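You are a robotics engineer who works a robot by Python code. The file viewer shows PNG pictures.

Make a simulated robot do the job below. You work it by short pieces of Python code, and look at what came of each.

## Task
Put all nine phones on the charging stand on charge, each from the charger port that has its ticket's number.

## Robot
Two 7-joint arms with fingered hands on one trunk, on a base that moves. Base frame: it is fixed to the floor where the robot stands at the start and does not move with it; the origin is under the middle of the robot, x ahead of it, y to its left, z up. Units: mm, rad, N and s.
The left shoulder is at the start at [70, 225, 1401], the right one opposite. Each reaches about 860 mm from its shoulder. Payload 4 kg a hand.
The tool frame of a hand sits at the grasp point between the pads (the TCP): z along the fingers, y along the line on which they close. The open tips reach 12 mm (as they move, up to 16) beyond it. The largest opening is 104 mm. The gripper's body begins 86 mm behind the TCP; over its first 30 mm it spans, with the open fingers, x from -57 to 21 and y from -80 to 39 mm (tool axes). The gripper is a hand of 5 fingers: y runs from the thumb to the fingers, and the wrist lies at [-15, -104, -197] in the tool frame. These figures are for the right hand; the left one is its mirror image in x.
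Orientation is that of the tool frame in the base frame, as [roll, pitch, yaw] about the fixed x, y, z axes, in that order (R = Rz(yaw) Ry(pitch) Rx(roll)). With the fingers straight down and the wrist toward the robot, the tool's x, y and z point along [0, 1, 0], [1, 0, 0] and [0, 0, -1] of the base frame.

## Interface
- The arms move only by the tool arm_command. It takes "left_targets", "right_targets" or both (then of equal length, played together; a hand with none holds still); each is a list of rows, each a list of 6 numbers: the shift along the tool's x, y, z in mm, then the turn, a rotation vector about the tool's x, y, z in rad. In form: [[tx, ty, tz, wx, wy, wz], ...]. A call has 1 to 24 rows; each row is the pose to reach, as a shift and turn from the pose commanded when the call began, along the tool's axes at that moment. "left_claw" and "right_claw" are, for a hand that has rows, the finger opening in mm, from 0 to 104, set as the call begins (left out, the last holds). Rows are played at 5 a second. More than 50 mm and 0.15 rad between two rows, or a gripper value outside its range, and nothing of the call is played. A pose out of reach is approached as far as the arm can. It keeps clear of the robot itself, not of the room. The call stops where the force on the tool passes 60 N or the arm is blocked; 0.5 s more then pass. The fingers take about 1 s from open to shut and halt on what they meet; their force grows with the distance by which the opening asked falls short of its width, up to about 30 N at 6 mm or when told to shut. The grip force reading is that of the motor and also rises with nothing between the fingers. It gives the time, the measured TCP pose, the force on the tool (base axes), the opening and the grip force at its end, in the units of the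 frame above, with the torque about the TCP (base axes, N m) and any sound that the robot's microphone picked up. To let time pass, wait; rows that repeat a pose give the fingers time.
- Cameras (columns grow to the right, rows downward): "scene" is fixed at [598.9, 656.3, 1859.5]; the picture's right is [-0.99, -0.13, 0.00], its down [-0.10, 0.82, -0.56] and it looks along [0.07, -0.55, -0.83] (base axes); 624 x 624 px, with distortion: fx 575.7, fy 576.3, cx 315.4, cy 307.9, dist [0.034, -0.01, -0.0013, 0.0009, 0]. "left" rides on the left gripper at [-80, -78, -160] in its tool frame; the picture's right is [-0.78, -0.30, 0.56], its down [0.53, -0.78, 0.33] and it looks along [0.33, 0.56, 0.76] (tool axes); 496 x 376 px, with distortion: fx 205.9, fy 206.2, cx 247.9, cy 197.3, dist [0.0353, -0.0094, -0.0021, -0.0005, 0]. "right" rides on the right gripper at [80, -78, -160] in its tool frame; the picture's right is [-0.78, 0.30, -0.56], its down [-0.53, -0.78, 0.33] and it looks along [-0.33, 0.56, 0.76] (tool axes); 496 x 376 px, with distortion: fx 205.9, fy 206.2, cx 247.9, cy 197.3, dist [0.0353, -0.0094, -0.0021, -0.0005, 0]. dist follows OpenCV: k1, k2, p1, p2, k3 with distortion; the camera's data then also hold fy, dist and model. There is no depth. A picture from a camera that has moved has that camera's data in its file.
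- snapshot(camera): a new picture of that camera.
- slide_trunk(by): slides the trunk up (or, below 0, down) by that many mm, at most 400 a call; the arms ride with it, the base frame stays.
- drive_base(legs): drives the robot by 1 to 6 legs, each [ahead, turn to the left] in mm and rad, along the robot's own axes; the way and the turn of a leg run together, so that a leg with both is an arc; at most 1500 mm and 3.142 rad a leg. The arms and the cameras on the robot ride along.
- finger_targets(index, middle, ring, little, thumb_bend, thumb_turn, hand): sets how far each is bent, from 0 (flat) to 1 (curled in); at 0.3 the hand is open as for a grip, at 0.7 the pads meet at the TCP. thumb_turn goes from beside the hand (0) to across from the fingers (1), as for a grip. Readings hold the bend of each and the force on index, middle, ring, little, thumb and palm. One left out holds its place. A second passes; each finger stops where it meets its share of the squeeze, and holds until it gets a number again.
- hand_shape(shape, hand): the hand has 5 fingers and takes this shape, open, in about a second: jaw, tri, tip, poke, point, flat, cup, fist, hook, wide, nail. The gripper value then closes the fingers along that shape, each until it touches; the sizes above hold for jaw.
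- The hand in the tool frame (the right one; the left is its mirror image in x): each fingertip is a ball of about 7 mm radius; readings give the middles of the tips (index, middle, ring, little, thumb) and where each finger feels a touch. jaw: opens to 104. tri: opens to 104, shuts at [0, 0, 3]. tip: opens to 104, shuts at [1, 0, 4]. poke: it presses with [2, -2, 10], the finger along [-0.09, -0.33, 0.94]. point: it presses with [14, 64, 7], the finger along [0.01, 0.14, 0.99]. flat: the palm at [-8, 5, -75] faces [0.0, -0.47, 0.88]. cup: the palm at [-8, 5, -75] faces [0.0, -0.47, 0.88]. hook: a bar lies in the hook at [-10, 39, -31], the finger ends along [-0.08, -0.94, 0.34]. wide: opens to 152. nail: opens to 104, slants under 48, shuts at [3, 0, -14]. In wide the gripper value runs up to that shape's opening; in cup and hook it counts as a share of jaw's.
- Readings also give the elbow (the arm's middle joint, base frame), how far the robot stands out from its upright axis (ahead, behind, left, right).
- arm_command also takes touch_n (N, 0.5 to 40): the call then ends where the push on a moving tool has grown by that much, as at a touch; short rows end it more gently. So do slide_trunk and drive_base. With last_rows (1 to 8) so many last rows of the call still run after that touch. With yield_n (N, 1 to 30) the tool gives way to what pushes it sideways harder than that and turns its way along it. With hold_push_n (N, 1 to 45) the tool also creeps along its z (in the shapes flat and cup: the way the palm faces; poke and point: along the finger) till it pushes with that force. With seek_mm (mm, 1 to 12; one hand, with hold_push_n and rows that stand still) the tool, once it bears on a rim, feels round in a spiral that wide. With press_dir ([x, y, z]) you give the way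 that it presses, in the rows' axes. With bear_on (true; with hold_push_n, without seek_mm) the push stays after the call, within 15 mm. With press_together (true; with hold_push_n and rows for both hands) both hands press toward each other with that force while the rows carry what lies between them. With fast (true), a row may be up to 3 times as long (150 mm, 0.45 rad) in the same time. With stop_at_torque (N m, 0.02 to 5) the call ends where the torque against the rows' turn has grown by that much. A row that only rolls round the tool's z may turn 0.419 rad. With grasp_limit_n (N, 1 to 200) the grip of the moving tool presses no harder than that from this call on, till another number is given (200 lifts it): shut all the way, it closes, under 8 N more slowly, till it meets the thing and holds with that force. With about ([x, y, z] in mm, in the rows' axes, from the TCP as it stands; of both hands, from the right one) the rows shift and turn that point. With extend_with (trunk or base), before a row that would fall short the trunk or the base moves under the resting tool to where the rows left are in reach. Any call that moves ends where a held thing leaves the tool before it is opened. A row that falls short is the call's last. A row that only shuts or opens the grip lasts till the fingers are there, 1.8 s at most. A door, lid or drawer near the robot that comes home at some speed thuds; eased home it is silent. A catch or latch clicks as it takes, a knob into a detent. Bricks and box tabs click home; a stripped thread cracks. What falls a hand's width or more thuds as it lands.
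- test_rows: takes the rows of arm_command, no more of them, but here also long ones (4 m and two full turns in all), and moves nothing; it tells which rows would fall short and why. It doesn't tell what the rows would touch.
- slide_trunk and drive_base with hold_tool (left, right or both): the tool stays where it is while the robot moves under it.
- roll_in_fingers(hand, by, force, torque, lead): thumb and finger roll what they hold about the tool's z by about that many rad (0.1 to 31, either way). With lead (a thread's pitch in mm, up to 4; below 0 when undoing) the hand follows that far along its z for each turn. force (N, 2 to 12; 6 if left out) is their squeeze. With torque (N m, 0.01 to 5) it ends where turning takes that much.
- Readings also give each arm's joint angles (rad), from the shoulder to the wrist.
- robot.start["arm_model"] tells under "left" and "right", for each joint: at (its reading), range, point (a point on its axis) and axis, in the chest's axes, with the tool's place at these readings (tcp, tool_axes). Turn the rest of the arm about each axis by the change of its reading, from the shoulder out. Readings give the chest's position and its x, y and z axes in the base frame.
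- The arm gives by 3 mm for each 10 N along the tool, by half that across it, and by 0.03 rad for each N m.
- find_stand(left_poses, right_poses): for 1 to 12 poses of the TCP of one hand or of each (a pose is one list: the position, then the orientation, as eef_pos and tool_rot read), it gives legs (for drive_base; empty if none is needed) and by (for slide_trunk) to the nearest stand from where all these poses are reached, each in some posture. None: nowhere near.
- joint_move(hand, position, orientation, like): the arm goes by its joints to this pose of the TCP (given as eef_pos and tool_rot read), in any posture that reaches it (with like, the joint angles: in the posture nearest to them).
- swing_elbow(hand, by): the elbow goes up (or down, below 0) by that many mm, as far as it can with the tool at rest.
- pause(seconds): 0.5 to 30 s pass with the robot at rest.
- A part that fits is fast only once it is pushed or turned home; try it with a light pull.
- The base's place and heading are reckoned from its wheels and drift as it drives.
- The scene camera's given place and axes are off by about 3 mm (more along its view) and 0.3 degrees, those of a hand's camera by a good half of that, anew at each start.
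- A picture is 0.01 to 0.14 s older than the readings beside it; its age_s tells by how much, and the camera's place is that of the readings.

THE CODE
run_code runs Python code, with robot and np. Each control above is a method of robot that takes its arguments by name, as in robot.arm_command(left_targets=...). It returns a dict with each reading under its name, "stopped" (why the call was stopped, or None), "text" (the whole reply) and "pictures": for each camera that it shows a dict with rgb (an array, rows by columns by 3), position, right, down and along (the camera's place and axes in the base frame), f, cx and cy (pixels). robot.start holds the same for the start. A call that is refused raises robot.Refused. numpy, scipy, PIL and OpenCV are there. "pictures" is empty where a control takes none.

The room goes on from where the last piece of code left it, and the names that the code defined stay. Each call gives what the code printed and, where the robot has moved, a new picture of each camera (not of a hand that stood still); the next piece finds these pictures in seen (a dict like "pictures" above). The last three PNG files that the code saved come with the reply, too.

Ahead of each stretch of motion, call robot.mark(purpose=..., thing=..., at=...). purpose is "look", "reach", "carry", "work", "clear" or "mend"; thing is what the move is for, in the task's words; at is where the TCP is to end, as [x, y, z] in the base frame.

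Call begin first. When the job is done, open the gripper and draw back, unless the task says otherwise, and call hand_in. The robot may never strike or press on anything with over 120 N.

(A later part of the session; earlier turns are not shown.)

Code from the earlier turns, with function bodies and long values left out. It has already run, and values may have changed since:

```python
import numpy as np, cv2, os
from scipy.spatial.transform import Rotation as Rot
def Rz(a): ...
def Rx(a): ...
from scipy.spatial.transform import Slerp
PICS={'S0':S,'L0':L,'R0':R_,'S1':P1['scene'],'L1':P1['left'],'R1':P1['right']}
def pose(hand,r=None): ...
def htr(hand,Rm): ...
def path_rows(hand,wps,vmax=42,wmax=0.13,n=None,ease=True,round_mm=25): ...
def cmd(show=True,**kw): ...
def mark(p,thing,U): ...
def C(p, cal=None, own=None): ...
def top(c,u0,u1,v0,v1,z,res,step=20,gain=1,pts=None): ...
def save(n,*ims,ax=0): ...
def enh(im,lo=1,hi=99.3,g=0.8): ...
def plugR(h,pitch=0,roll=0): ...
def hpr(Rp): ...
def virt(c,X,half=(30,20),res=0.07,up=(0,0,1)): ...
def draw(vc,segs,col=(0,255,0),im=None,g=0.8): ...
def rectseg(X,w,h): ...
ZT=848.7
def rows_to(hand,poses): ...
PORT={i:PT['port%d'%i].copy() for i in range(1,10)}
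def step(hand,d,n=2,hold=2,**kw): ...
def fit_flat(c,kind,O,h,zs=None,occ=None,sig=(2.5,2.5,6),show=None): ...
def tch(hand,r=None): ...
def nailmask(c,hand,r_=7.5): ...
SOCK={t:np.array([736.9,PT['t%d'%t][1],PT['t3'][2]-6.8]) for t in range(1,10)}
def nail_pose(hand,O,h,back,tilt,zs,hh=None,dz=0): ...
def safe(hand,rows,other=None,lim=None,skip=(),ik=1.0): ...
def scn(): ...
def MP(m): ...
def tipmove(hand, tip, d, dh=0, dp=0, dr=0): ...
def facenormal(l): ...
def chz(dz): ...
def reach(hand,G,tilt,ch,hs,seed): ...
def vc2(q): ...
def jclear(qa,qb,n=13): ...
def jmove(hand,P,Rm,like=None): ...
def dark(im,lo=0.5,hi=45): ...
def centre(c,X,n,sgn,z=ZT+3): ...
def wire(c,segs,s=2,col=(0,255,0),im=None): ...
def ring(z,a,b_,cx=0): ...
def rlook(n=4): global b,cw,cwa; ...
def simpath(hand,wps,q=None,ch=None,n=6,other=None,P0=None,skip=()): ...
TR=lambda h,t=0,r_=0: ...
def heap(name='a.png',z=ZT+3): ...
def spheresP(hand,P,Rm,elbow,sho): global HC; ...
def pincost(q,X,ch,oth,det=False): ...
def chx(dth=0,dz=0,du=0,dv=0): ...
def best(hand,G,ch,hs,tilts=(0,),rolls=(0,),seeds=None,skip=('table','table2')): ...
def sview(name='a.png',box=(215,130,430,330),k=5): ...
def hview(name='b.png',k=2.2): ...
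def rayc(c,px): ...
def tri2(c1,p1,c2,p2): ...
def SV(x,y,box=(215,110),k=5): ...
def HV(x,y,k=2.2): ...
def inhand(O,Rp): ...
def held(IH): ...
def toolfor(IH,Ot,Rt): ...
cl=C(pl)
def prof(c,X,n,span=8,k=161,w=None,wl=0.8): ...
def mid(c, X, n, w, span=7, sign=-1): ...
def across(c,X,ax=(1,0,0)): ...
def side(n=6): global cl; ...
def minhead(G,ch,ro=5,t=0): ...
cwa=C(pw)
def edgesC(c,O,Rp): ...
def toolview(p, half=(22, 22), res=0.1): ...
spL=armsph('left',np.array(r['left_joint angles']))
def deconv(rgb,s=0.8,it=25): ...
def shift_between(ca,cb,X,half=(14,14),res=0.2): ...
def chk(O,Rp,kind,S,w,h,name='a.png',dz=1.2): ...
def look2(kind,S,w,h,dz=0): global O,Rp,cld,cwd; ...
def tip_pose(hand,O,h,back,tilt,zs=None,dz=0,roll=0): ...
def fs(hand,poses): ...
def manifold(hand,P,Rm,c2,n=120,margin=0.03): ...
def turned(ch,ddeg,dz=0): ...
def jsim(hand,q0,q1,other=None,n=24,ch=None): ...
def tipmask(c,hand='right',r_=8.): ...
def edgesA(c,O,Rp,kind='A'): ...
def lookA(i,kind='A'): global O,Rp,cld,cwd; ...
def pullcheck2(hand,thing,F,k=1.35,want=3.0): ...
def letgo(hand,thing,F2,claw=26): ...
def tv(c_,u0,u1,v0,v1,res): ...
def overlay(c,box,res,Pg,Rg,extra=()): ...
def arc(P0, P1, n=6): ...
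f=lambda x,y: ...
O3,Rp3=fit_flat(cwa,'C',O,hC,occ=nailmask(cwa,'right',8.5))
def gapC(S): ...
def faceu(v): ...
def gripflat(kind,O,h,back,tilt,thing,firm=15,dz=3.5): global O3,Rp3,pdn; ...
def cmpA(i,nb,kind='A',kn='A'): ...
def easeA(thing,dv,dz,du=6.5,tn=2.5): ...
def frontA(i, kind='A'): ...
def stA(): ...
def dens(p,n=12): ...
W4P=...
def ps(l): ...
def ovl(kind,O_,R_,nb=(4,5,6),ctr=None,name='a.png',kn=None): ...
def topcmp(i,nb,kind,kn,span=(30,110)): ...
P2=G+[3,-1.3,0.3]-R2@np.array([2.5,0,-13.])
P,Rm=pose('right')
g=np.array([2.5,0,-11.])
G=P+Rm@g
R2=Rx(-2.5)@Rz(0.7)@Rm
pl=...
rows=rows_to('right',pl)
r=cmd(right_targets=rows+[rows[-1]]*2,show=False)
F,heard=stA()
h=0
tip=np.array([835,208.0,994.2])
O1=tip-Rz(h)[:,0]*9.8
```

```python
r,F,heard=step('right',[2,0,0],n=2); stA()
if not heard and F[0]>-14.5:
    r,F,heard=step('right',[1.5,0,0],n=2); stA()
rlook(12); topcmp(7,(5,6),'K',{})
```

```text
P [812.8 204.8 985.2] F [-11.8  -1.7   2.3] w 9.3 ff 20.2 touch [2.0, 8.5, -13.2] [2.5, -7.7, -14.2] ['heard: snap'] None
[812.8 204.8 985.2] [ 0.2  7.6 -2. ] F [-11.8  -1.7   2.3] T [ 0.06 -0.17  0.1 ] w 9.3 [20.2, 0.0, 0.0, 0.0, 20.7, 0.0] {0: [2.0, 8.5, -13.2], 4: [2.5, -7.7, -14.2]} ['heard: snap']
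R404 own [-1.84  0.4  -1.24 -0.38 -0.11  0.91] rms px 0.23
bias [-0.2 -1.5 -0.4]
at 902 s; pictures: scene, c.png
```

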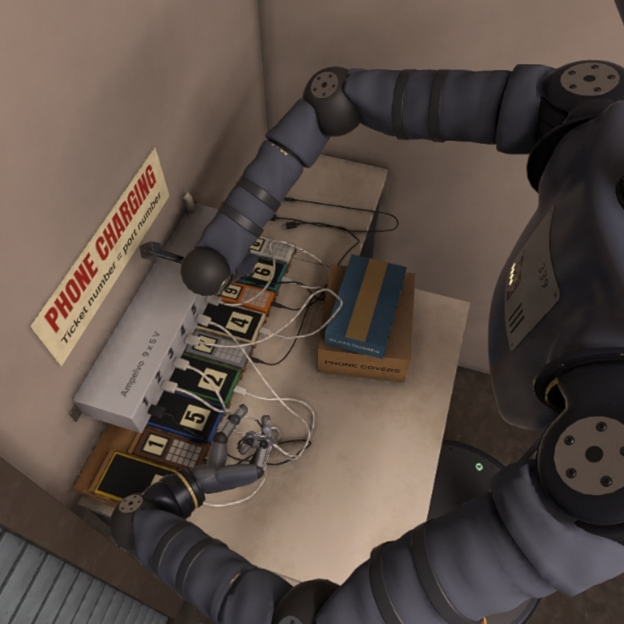

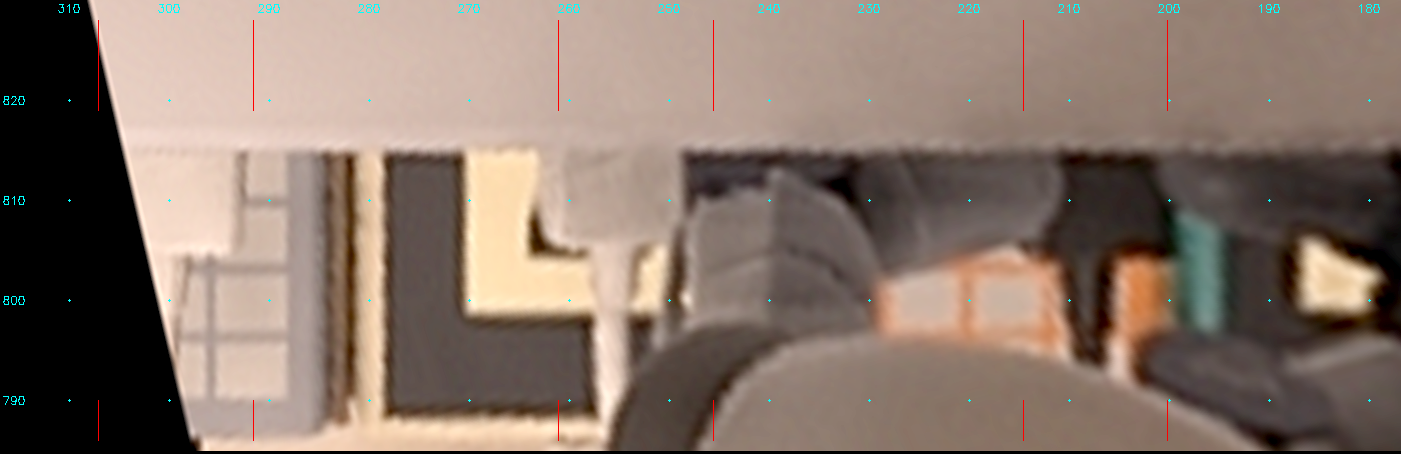

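```python
P,Rm=pose('right'); G=P+Rm@g; R2=Rx(2.0)@Rm
mark('work','pull-check USB-A plug for port 7',P+[-6,0,0])
rows=path_rows('right',[(G+[-(11.8+3)/1.35,-0.3,0.3]-R2@g,R2)],n=4,ease=False); r=cmd(right_targets=rows+[rows[-1]]*2,show=False); F2,heard=stA()
if F2[0]<1.8:
    r,F2,heard=step('right',[-(3-F2[0])/1.1,0,0],n=1,hold=2); stA()
rlook(12); topcmp(7,(5,6),'K',{})
```

```text
[809.3 204.8 984.5] [ 0.3  7.5 -0.5] F [ 2.4 -1.2  0.2] T [0.04 0.06 0.06] w 8.7 [18.1, 0.1, 0.0, 0.1, 20.4, 0.0] {0: [4.7, 8.1, -12.5], 4: [5.6, -8.9, -14.7]} []
R405 own [-0.75  0.54 -0.77 -0.48  0.04  0.87] rms px 0.21
bias [ 0.1 -1.1 -0.1]
at 904 s; pictures: scene, right, c.png
```

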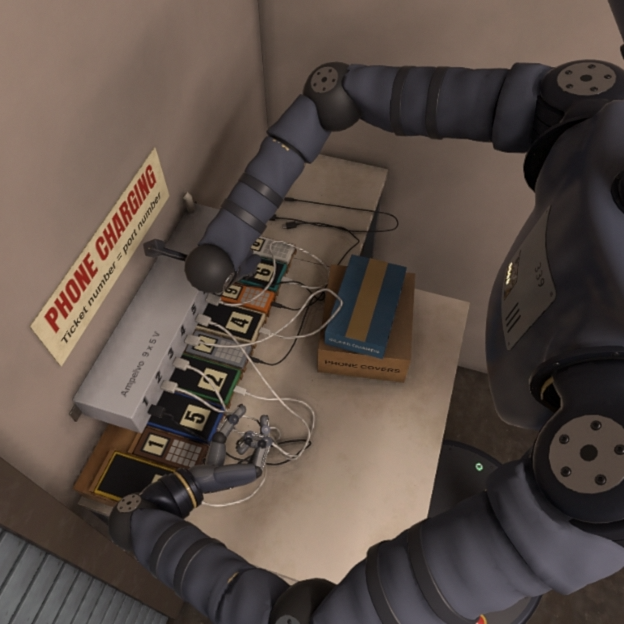

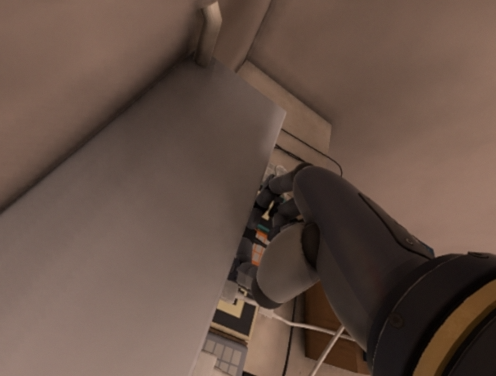

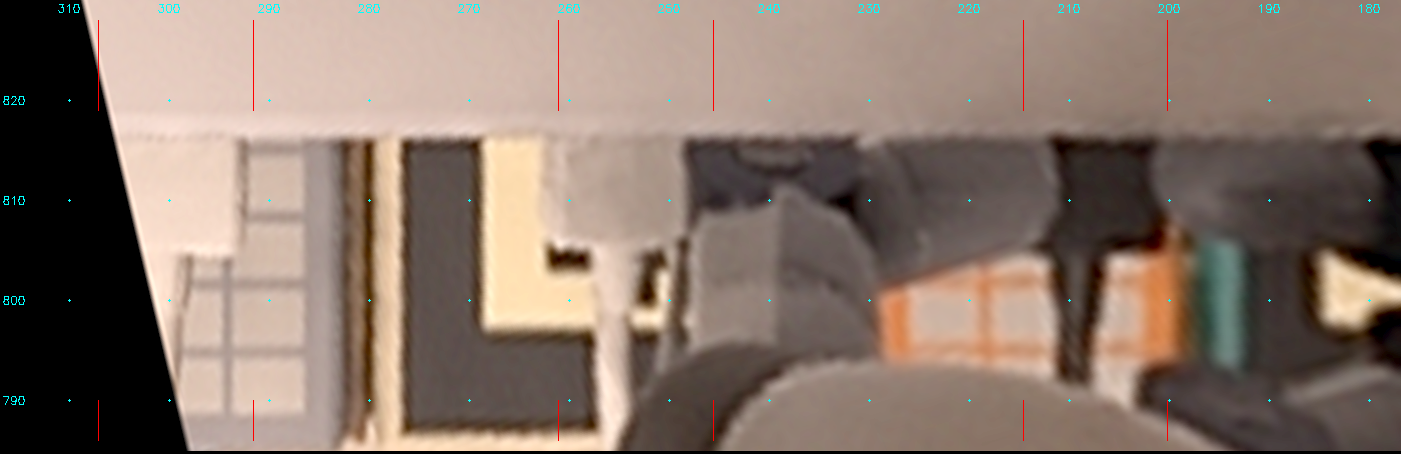

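```python
p=PICS['R392']; print(PICS['R390']['rgb'].mean(),PICS['Rw']['rgb'].shape)
c0=C(PICS['R390']); c1=C(PICS['R389']); c2=C(PICS['R392'])
print(c0['position'],c1['position'],c2['position'])
acc=dict(c0); acc['rgb']=((c0['rgb'].astype(float)+c1['rgb'])/2).astype(np.uint8) if np.allclose(c0['position'],c1['position'],atol=0.5) else c0['rgb']
acc['rgb']=deconv(acc['rgb'],0.6,8)
save('a.png',enh(top(acc,560,880,-260,-20,ZT+3,0.25,step=20),g=0.6))
OB,RB=fit_flat(c0,'B',np.array([826,-150,852.9]),22,sig=(5,5,10)); print(OB.round(1),hpr(RB).round(1))
```

```text
61.56251429878746 (376, 496, 3)
[ 798.87 -119.14 1031.22] [ 798.87 -119.14 1031.22] [ 793.89 -121.24 1014.49]
 fit [ 825.01 -150.71  852.54   12.15   -0.03   -0.  ] sd [0.03 0.03 0.02 0.18 0.05 0.05] rms 3.1
[ 825.  -150.7  852.5] [12.1 -0.   0. ]
at 904 s; pictures: a.png
```

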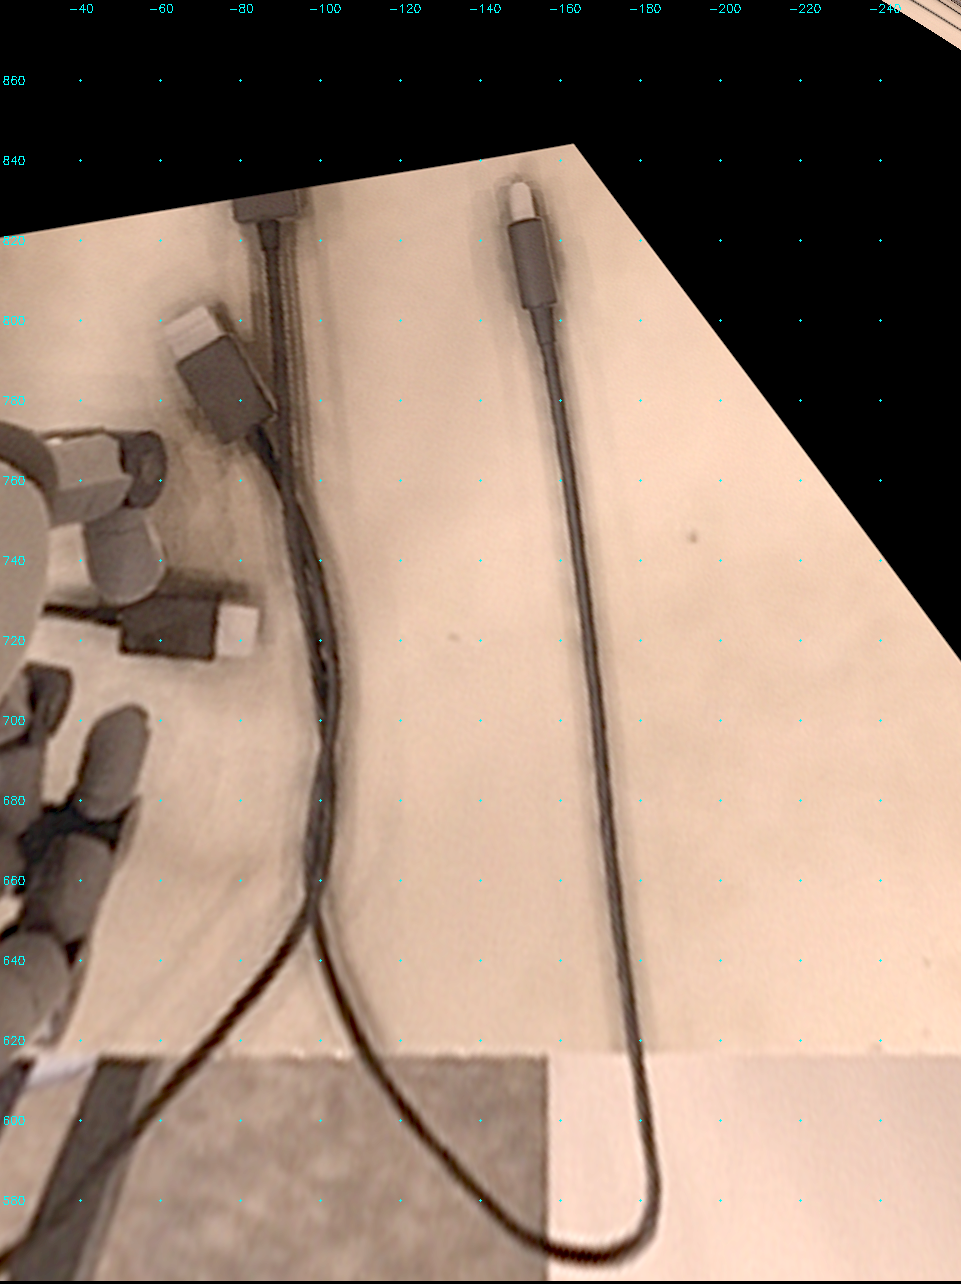

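```python
P,Rm=pose('right'); G=P+Rm@g
hB=hpr(RB)[0]
Ph,Rh=nail_pose('right',OB,hB,13,9,ZT,dz=16); print(Ph.round(1),htr('right',Rh).round(1))
Ra=Rx(2)@Rm; Rb=Rx(4)@Rm
pre=[(G+[1.0,-1.2,0.3]-Rm@g,Rm),(G+[1.0,-1.5,1.0]-Ra@g,Ra),(G+[0,-1.5,7]-Rb@g,Rb),(G+[-4,-2,20]-Rb@g,Rb)]
def chain(hand,pre,wps,vmax=42,wmax=0.14):
    P,Rm=pose(hand); Ps=[pre[-1][0]]+[np.array(w[0],float) for w in wps]; Rs=[pre[-1][1]]+[w[1] for w in wps]
    cost=[0]
    for i in range(1,len(Ps)): cost.append(cost[-1]+max(np.linalg.norm(Ps[i]-Ps[i-1])/vmax,Rot.from_matrix(Rs[i]@Rs[i-1].T).magnitude()/wmax,1e-4))
    cost=np.array(cost); T=cost[-1]; sl=Slerp(cost,Rot.from_matrix(np.array(Rs))); Ps=np.array(Ps)
    n=int(np.ceil(T+1.3)); wv=np.ones(n); wv[0]=0.6; wv[-1]=0.35
    if n>2: wv[-2]=0.8
    s=np.minimum(np.cumsum(wv)/wv.sum()*T,T)
    return rows_to(hand,list(pre)+[(np.array([np.interp(si,cost,Ps[:,k]) for k in range(3)]),sl(si).as_matrix()) for si in s])
rows=chain('right',pre,[((790,180,1030),TR(1,9,2)),((780,60,1025),TR(5,9,0)),((790,-90,965),TR(10,9,0)),(Ph+[-3,8,35],Rh),(Ph,Rh)],vmax=44)
print(len(rows)); rows=safe('right',rows,spL,lim=dict(charger=-3),skip=('cordsD',)); print(robot.test_rows(right_targets=rows)['text'])
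```

```text
[ 812.7 -154.7  859.1] [12.1  9.   0. ]
16
right 16 rows; q [ 1.18  0.87 -2.21  1.1  -2.31  0.84 -0.64] {'table2': (15.3, 15), 'charger': (1.8, 1), 'wall': (34.8, 1), 'ikerr': (-0.3, 2)}
every row is in reach
right fingertips at the last pose, as now bent (base frame): [[770.0, -313.0, 871.0], [750.0, -300.0, 914.0], [732.0, -299.0, 918.0], [719.0, -297.0, 922.0], [769.0, -288.0, 873.0]]
at 904 s; pictures: scene
```

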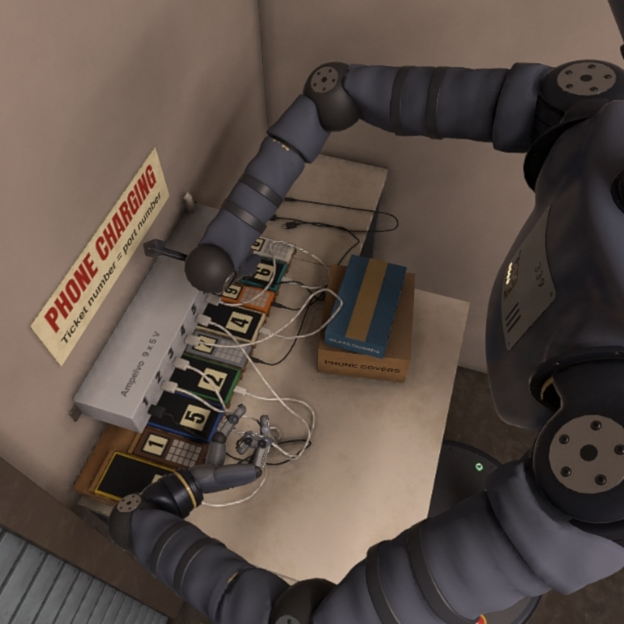

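```python
pre=[(G+[1.0,-1.2,0.3]-Rm@g,Rm),(G+[1.0,-1.5,1.0]-Ra@g,Ra),(G+[0,-1.5,7]-Rb@g,Rb),(G+[-4,-2,20]-Rb@g,Rb),(G+[-10,-6,36]-Rb@g,Rb)]
mark('clear','USB-A plug for port 7',pre[-1][0])
r=cmd(right_targets=rows_to('right',pre),right_claw=18.5,show=False); print(r['right_width'],tch('right'),r['stopped'],[l for l in r['text'].split('\n') if 'heard' in l])
rlook(10); topcmp(7,(5,6),'K',{}); side(20); O1=PORT[7]+[-0.3,0.5,0]; ovl('K',O1,plugR(0),ctr=O1+[-9,0,5])
if not tch('right'):
    rows=safe('right',path_rows('right',[((782,150,1030),TR(1,9,2)),((780,60,1025),TR(5,9,0)),((790,-90,965),TR(10,9,0)),(Ph+[-3,8,35],Rh),(Ph,Rh)],vmax=44),spL,skip=('cordsD',))
    mark('reach','barrel plug for phone 8',Ph); r=cmd(right_targets=rows)
    rlook(8); OB,RB=fit_flat(cwa,'B',OB,hB,occ=nailmask(cwa,'right',8.5)); print(OB.round(1),hpr(RB).round(1))
    cs=scn(); save('b.png',enh(top(cs,560,930,-330,330,ZT+4,0.6,step=50),g=0.8))
```

```text
18.2 None None []
R406 own [-0.17  0.35 -1.04 -0.39  0.24  0.91] rms px 0.16
bias [ 0.1 -0.8 -1. ]
right 12 rows; q [ 1.17  0.86 -2.2   1.09 -2.31  0.84 -0.65] {'table2': (15.3, 11), 'charger': (26.4, 0), 'ikerr': (-0.1, 8)}
t 908.3 stopped None
  right P [ 809.5 -153.4  859.5] h/t/r [12.1  8.9  0.1] F [ 0.5 -0.6  0.6] w 18.2 g 0.1 tips [3.3, 16.0, -13.1] [3.3, -16.8, -15.0] ff [0.0, 0.0, 0.1, 0.0, 0.0, 0.0] elb [ 564. -105. 1296.] q [ 1.15  0.87 -2.17  1.1  -2.33  0.85 -0.65]
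  >> right joints allow a turn about the tool's z of: [1.047, -0.524]
bias [0.6 0.7 0.6]
 fit [ 824.16 -152.03  852.55   14.88   -0.      0.  ] sd [0.11 0.1  0.02 0.54 0.05 0.05] rms 3.7
[ 824.2 -152.   852.6] [14.9 -0.   0. ]
at 908 s; pictures: scene, right, c.png, a.png, b.png
```

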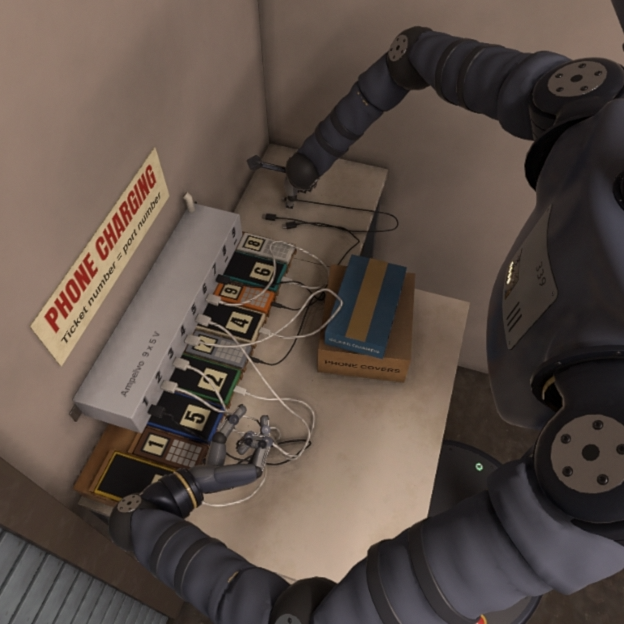

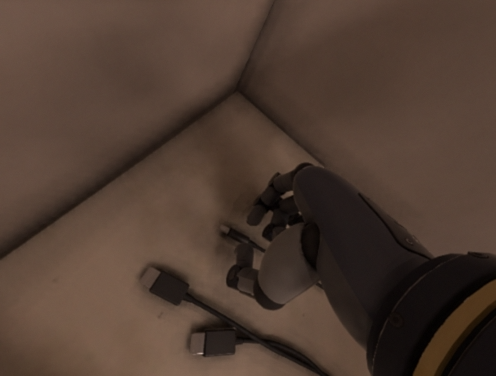

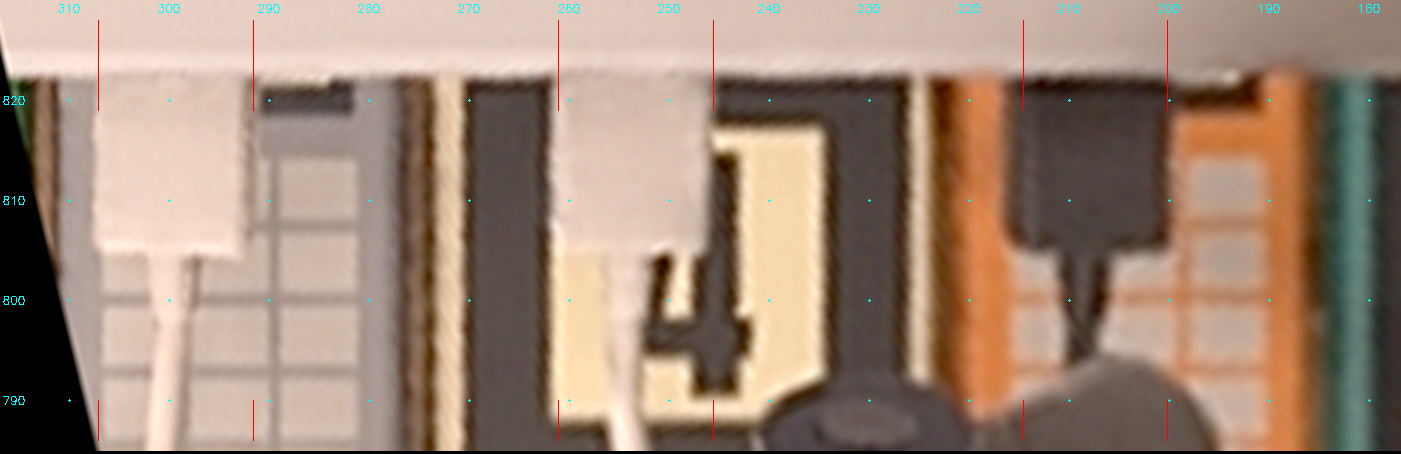

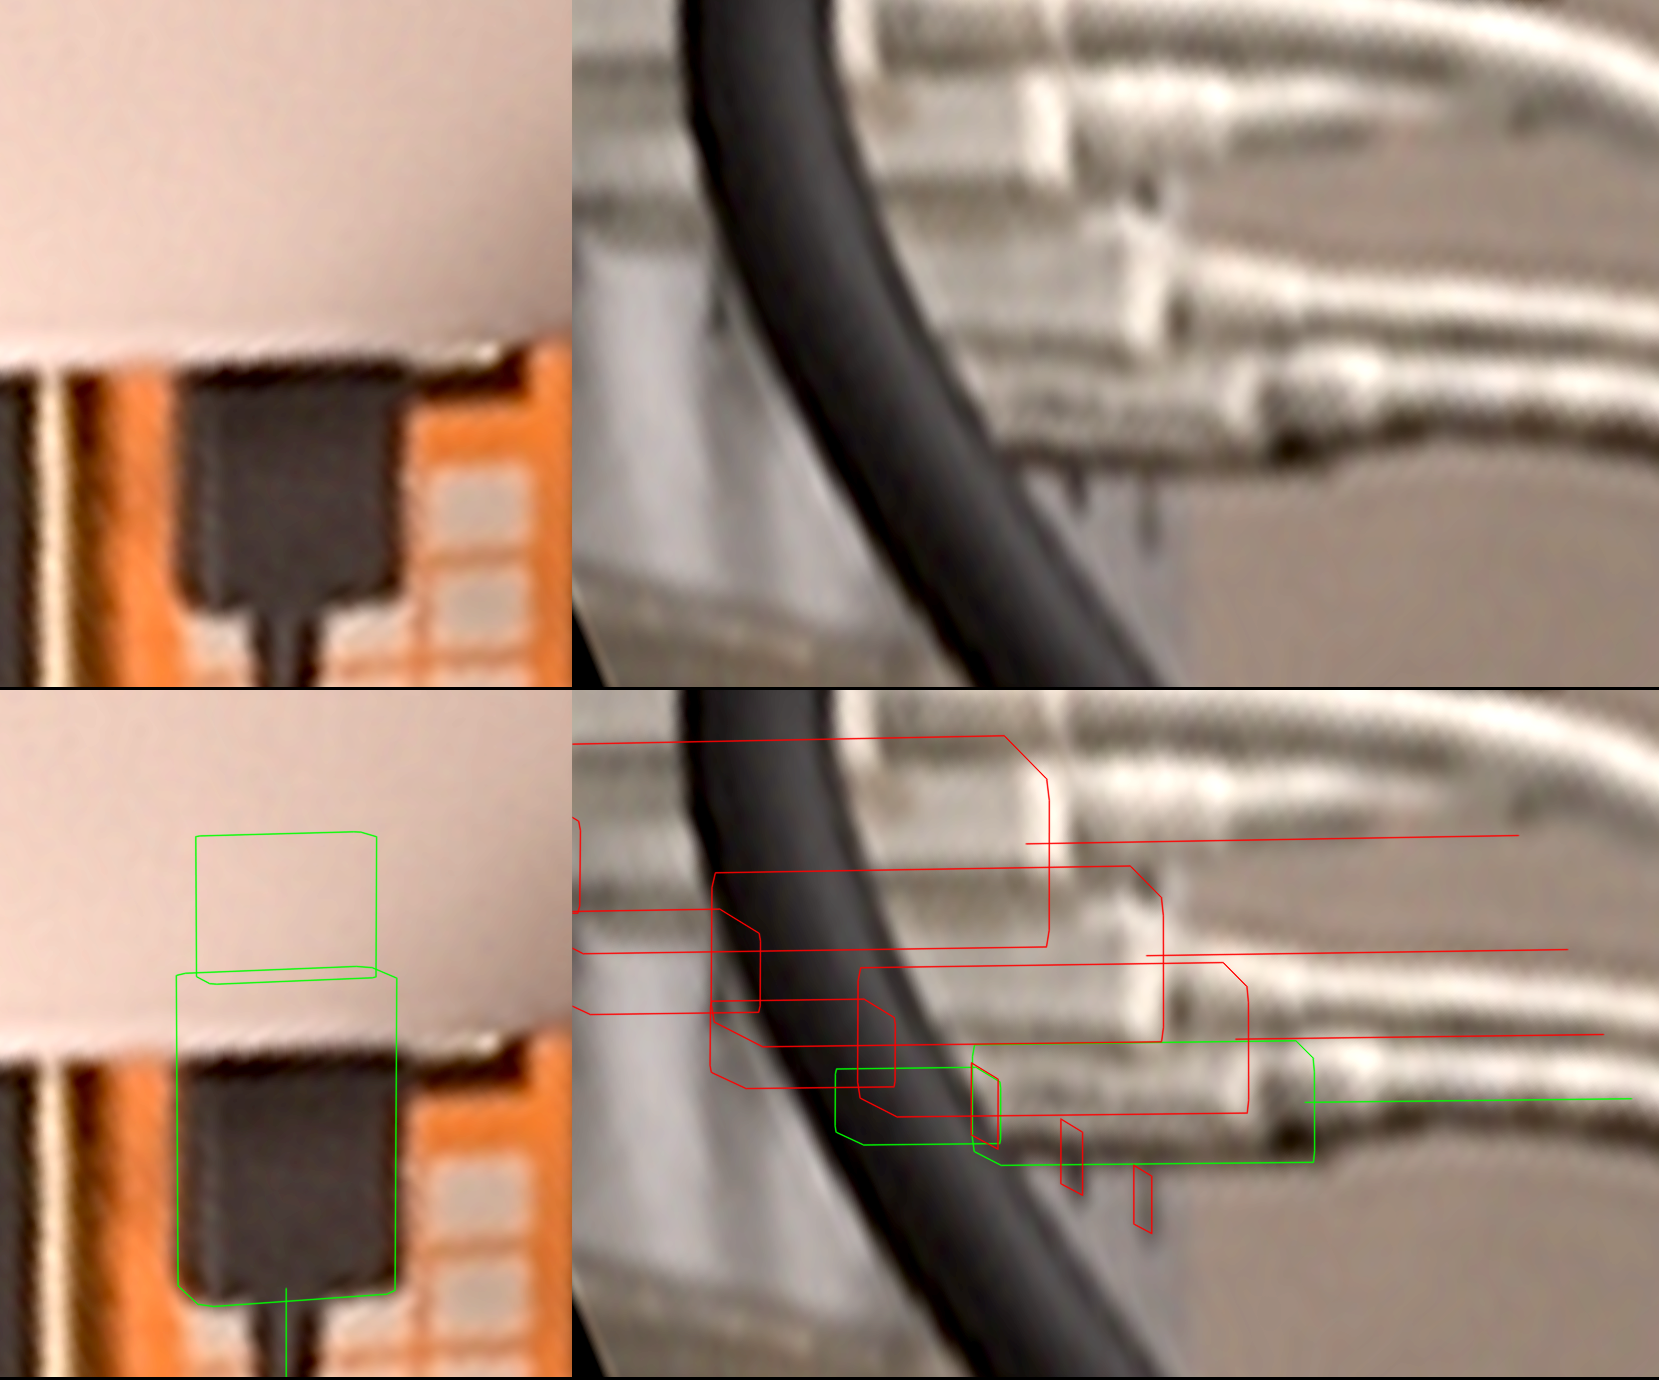

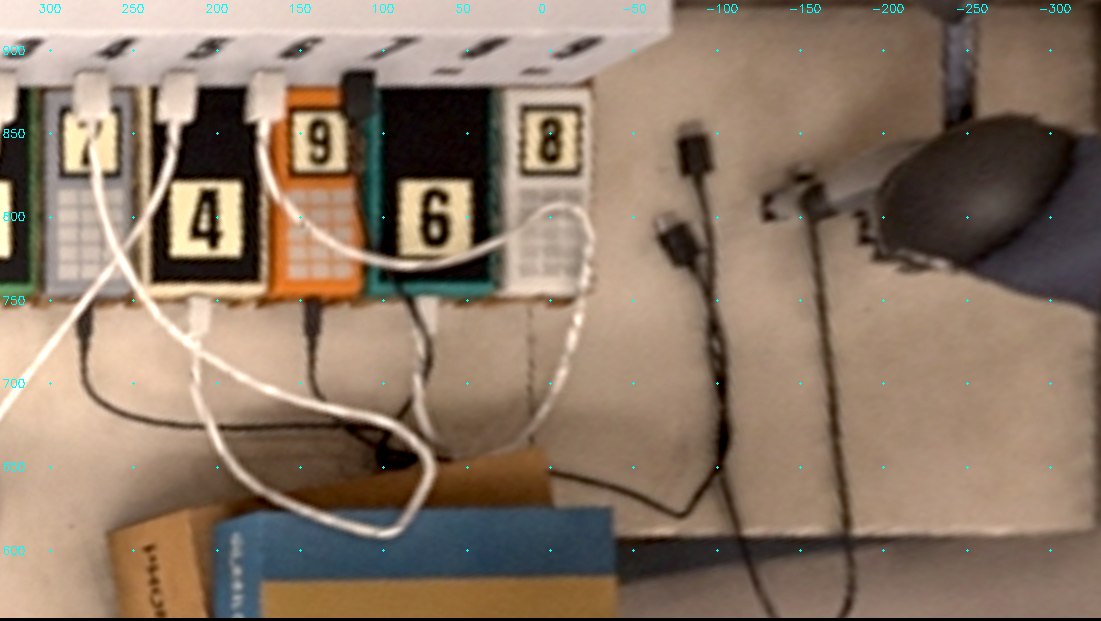

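```python
side(20); rlook(30)
cld=dict(cl); cld['rgb']=deconv(cl['rgb'],0.7,10)
v2=virt(cld,np.array([720,60,915.]),(130,80),0.2)
segs=[(np.array(W4P[i],float),np.array(W4P[i+1],float)) for i in range(len(W4P)-1)]
save('a.png',np.concatenate([draw(v2,[]),draw(v2,rectseg(SOCK[8],4,4),(255,0,0),draw(v2,segs))],0))
cwd=dict(cwa); cwd['rgb']=deconv(cwa['rgb'],0.6,8)
save('b.png',enh(top(cwd,680,880,-180,-50,ZT+3,0.16,step=20),g=0.6))
v3=virt(cs,np.array([720,40,900.]),(130,100),0.3,up=(1,0,0)); save('c.png',np.concatenate([draw(v3,[]),draw(v3,segs)],1))
```

```text
bias [0.6 0.7 0.6]
at 908 s; pictures: a.png, b.png, c.png
```

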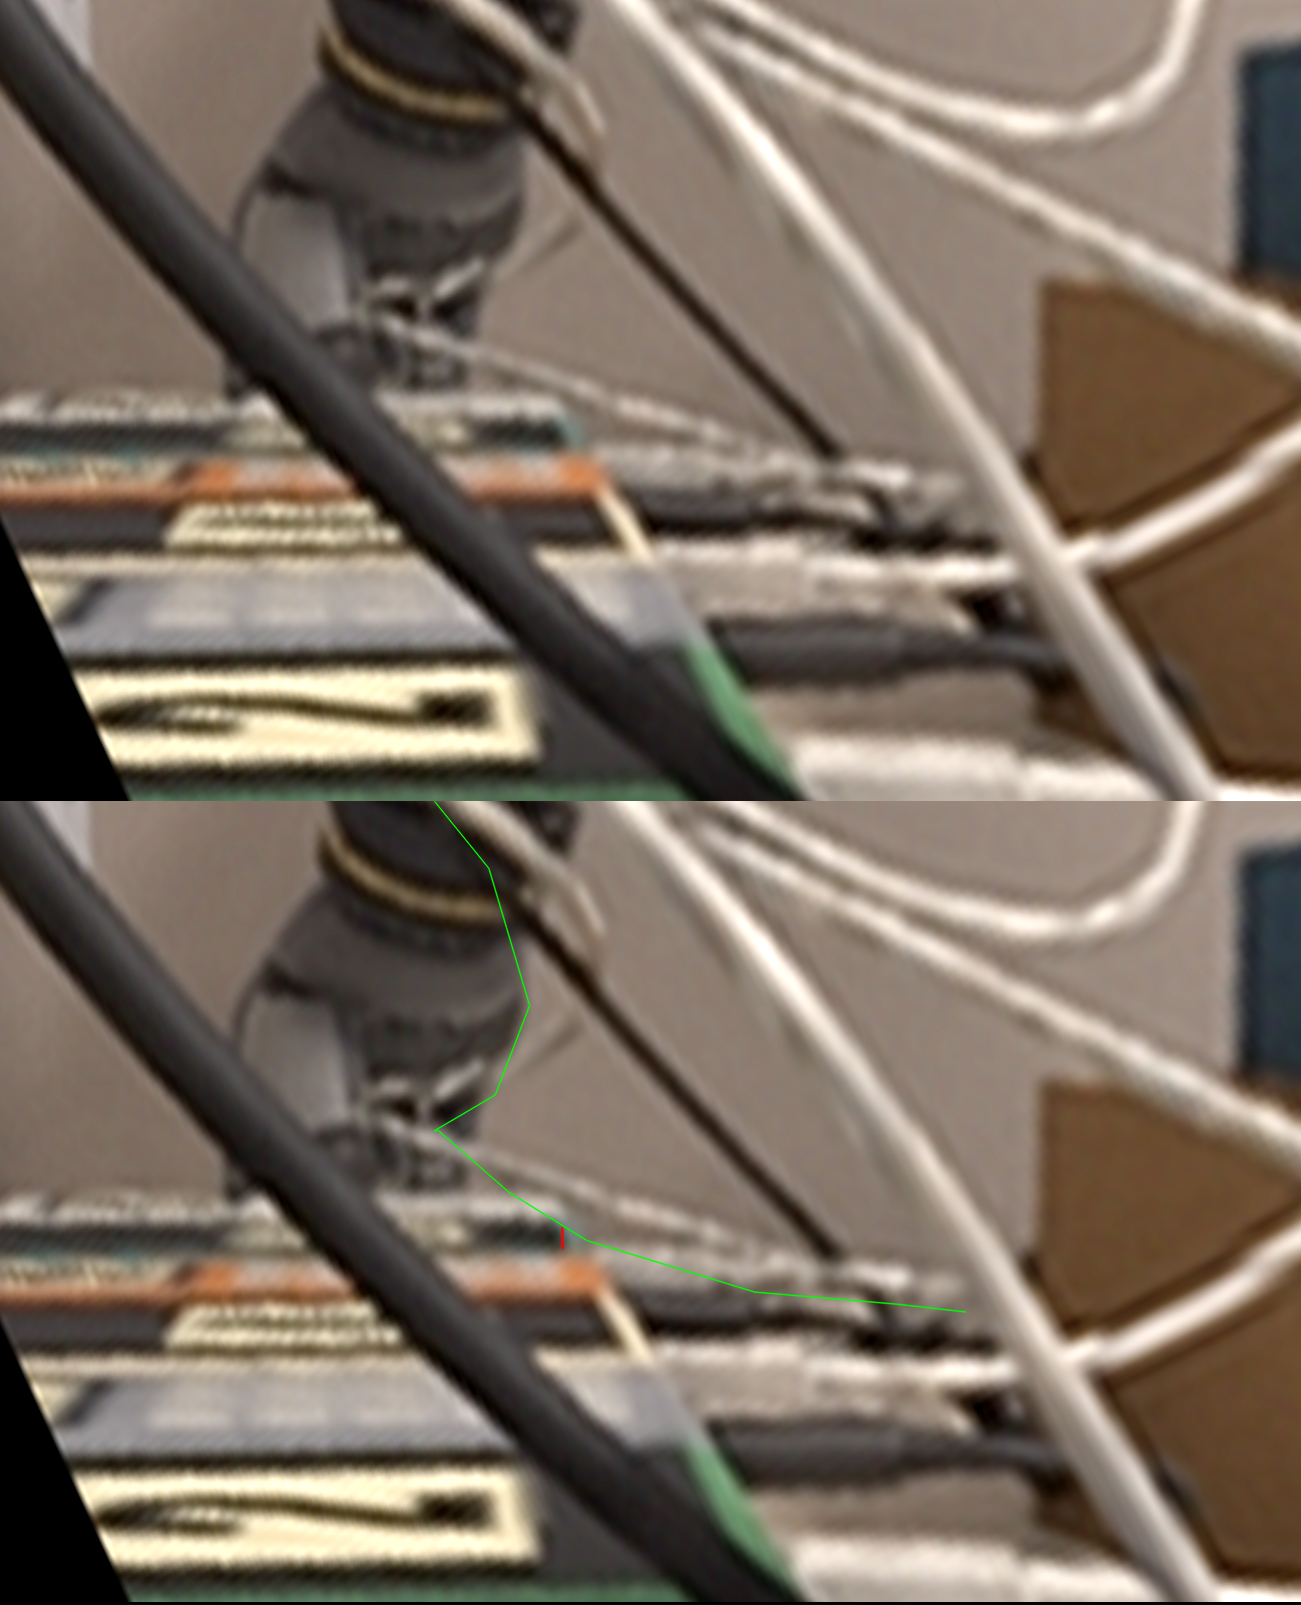

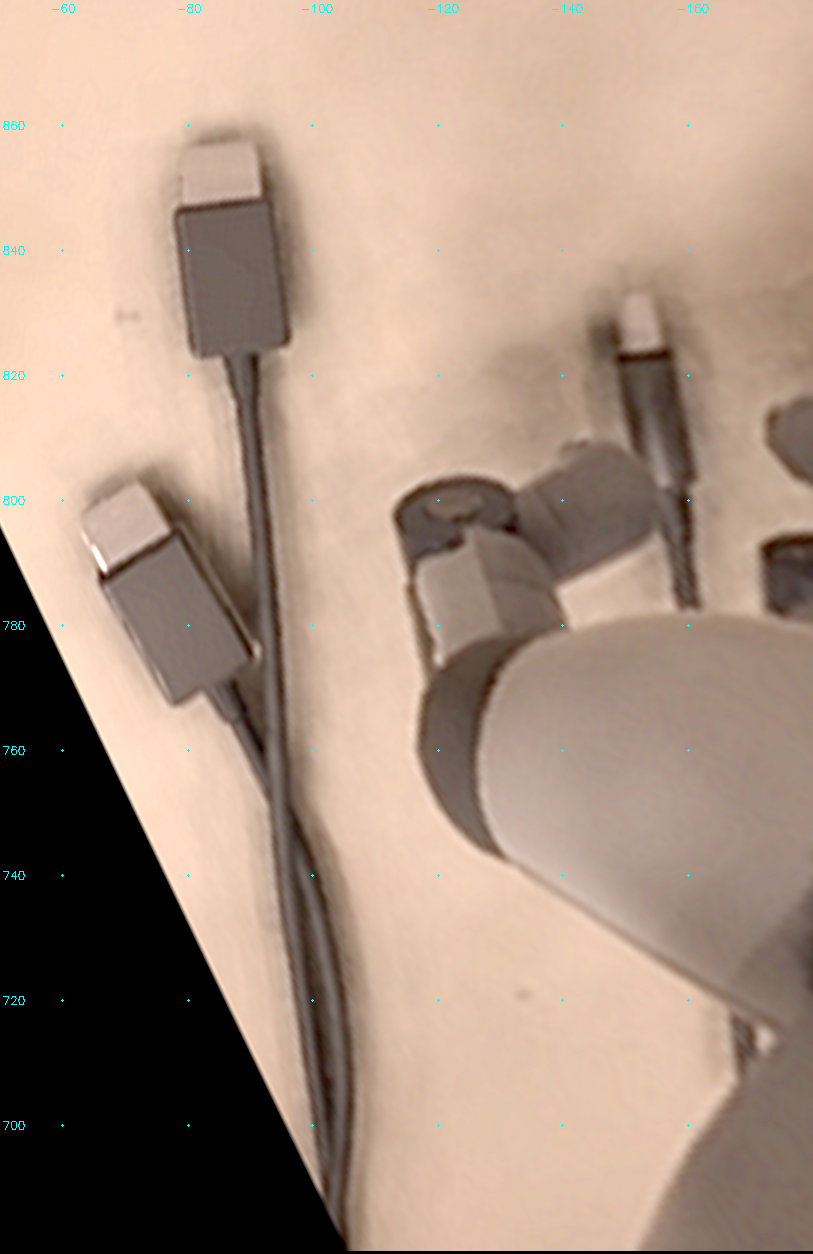

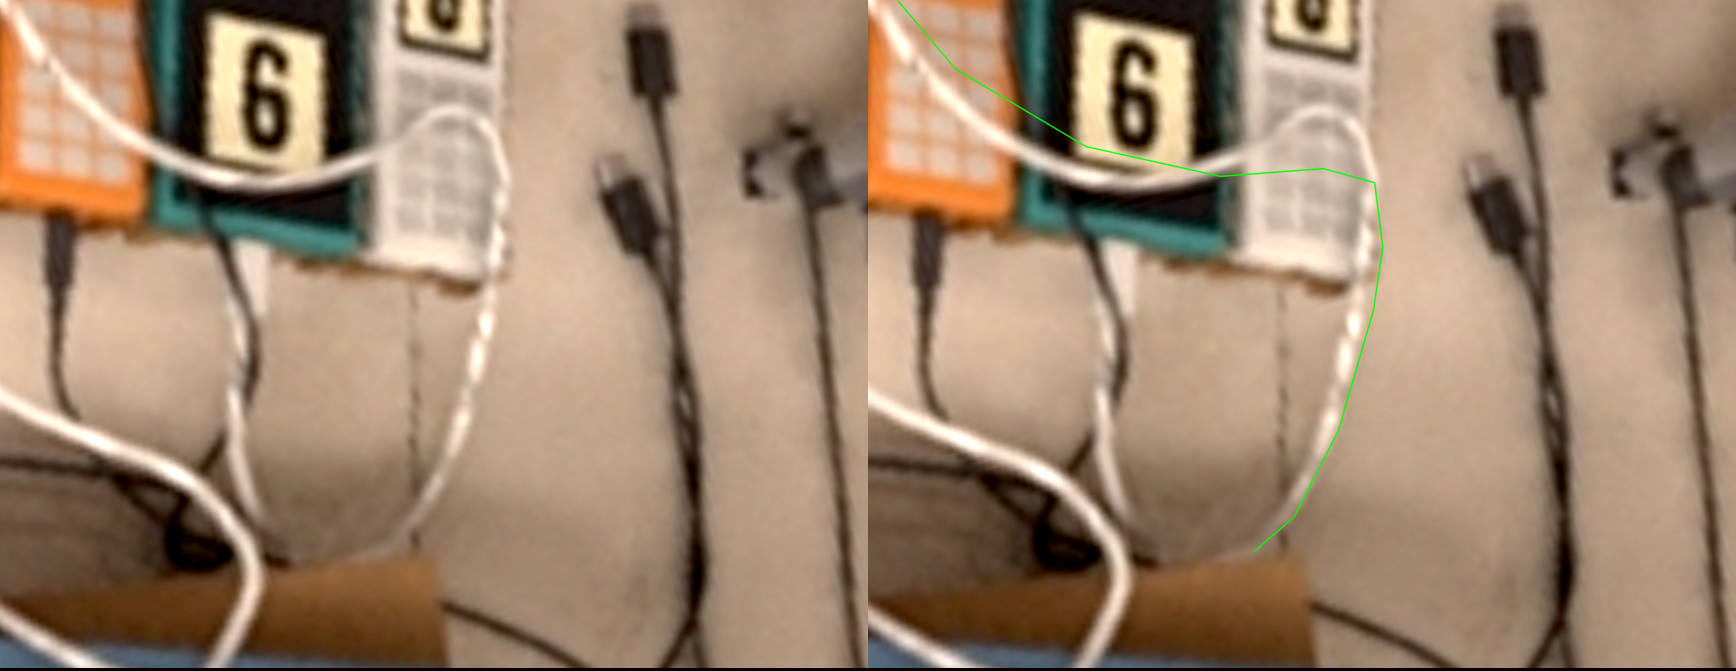

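```python
ims=[]
for nm in ('R387','R390','R392'):
    c=C(PICS[nm]); print(nm,c['position'].round(0)); c=dict(c)
    if nm=='R390': c['rgb']=((c['rgb'].astype(float)+PICS['R389']['rgb'])/2).astype(np.uint8)
    c['rgb']=deconv(c['rgb'],0.6,6)
    im=top(c,620,780,-125,-75,ZT+5,0.13,step=20).astype(float); ims.append(np.clip((im/110)**0.6*255,0,255).astype(np.uint8))
save('a.png',np.concatenate(ims,1))
```

```text
R387 [ 703. -129. 1053.]
R390 [ 799. -119. 1031.]
R392 [ 794. -121. 1014.]
at 908 s; pictures: a.png
```

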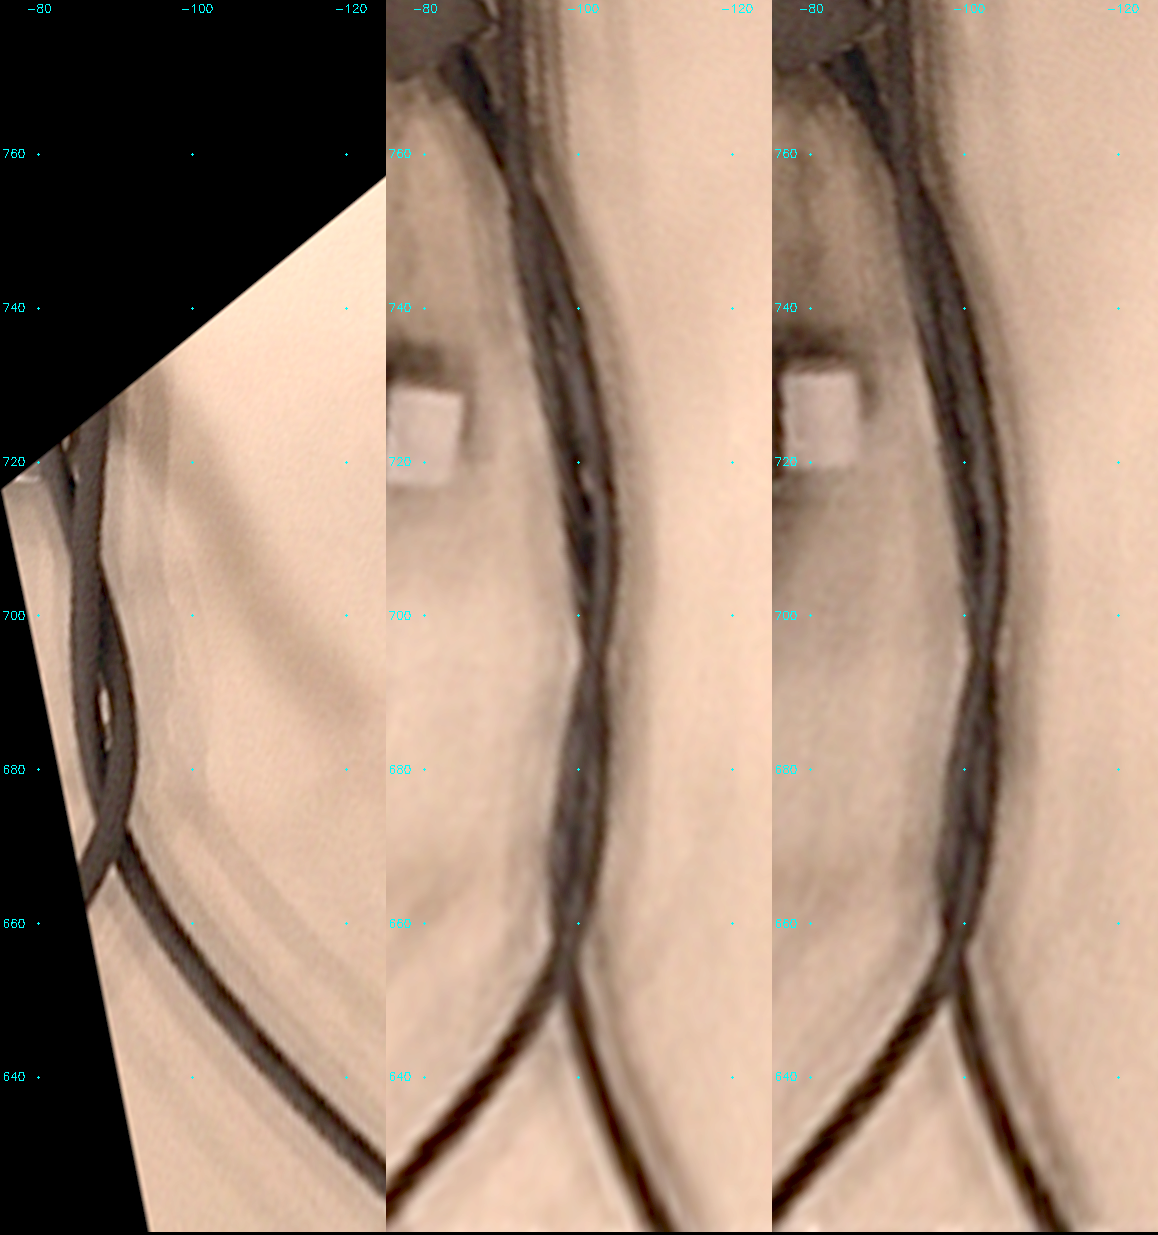

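```python
OB=np.array([824.0,-152.2,852.9])
gripflat('B',OB,12.5,13,9,'barrel plug for phone 8',firm=15)
print(O3.round(1),hpr(Rp3).round(1)); IH=inhand(O3,Rp3); print(IH[0].round(1),Rot.from_matrix(IH[1]).as_euler('xyz',degrees=True).round(1))
```

```text
down [ 813.7 -155.7  842.5] Fz [-0.17, 0.13, 1.41] ff [0.9, 0.0, 0.0, 0.1, 3.5, 0.0] touch {0: [1.8, 16.4, -6.7], 4: [-1.0, -18.5, -8.6]} z [np.float64(849.4), np.float64(850.8)]
 shut [ 813.8 -155.   841.6] w 6.2 ff [3.8, 0.0, 0.0, 0.0, 3.0, 0.0] tips [4.2, 7.3, -14.8] [2.1, -12.4, -16.4] touch {0: [3.0, 4.6, -12.1], 4: [2.0, -5.6, -12.6]}
 firm [ 813.6 -154.6  842. ] 4.1 [13.3, 0.0, 0.1, 0.0, 13.4, 0.1] {0: [5.5, 2.8, -11.6], 4: [2.9, -6.2, -11.8]} [6.8, 7.4, -14.2] [1.5, -10.8, -15.7]
bias [ 0.4  1.1 -0.4]
 fit [ 825.18 -151.    852.55   18.14    0.     -0.  ] sd [0.12 0.09 0.02 0.56 0.05 0.05] rms 2.9
[ 825.2 -151.   852.5] [18.1 -0.   0. ]
[14.1 -2.  -8. ] [-179.1   -8.9   -5.7]
at 913 s; pictures: scene, right, b.png
```

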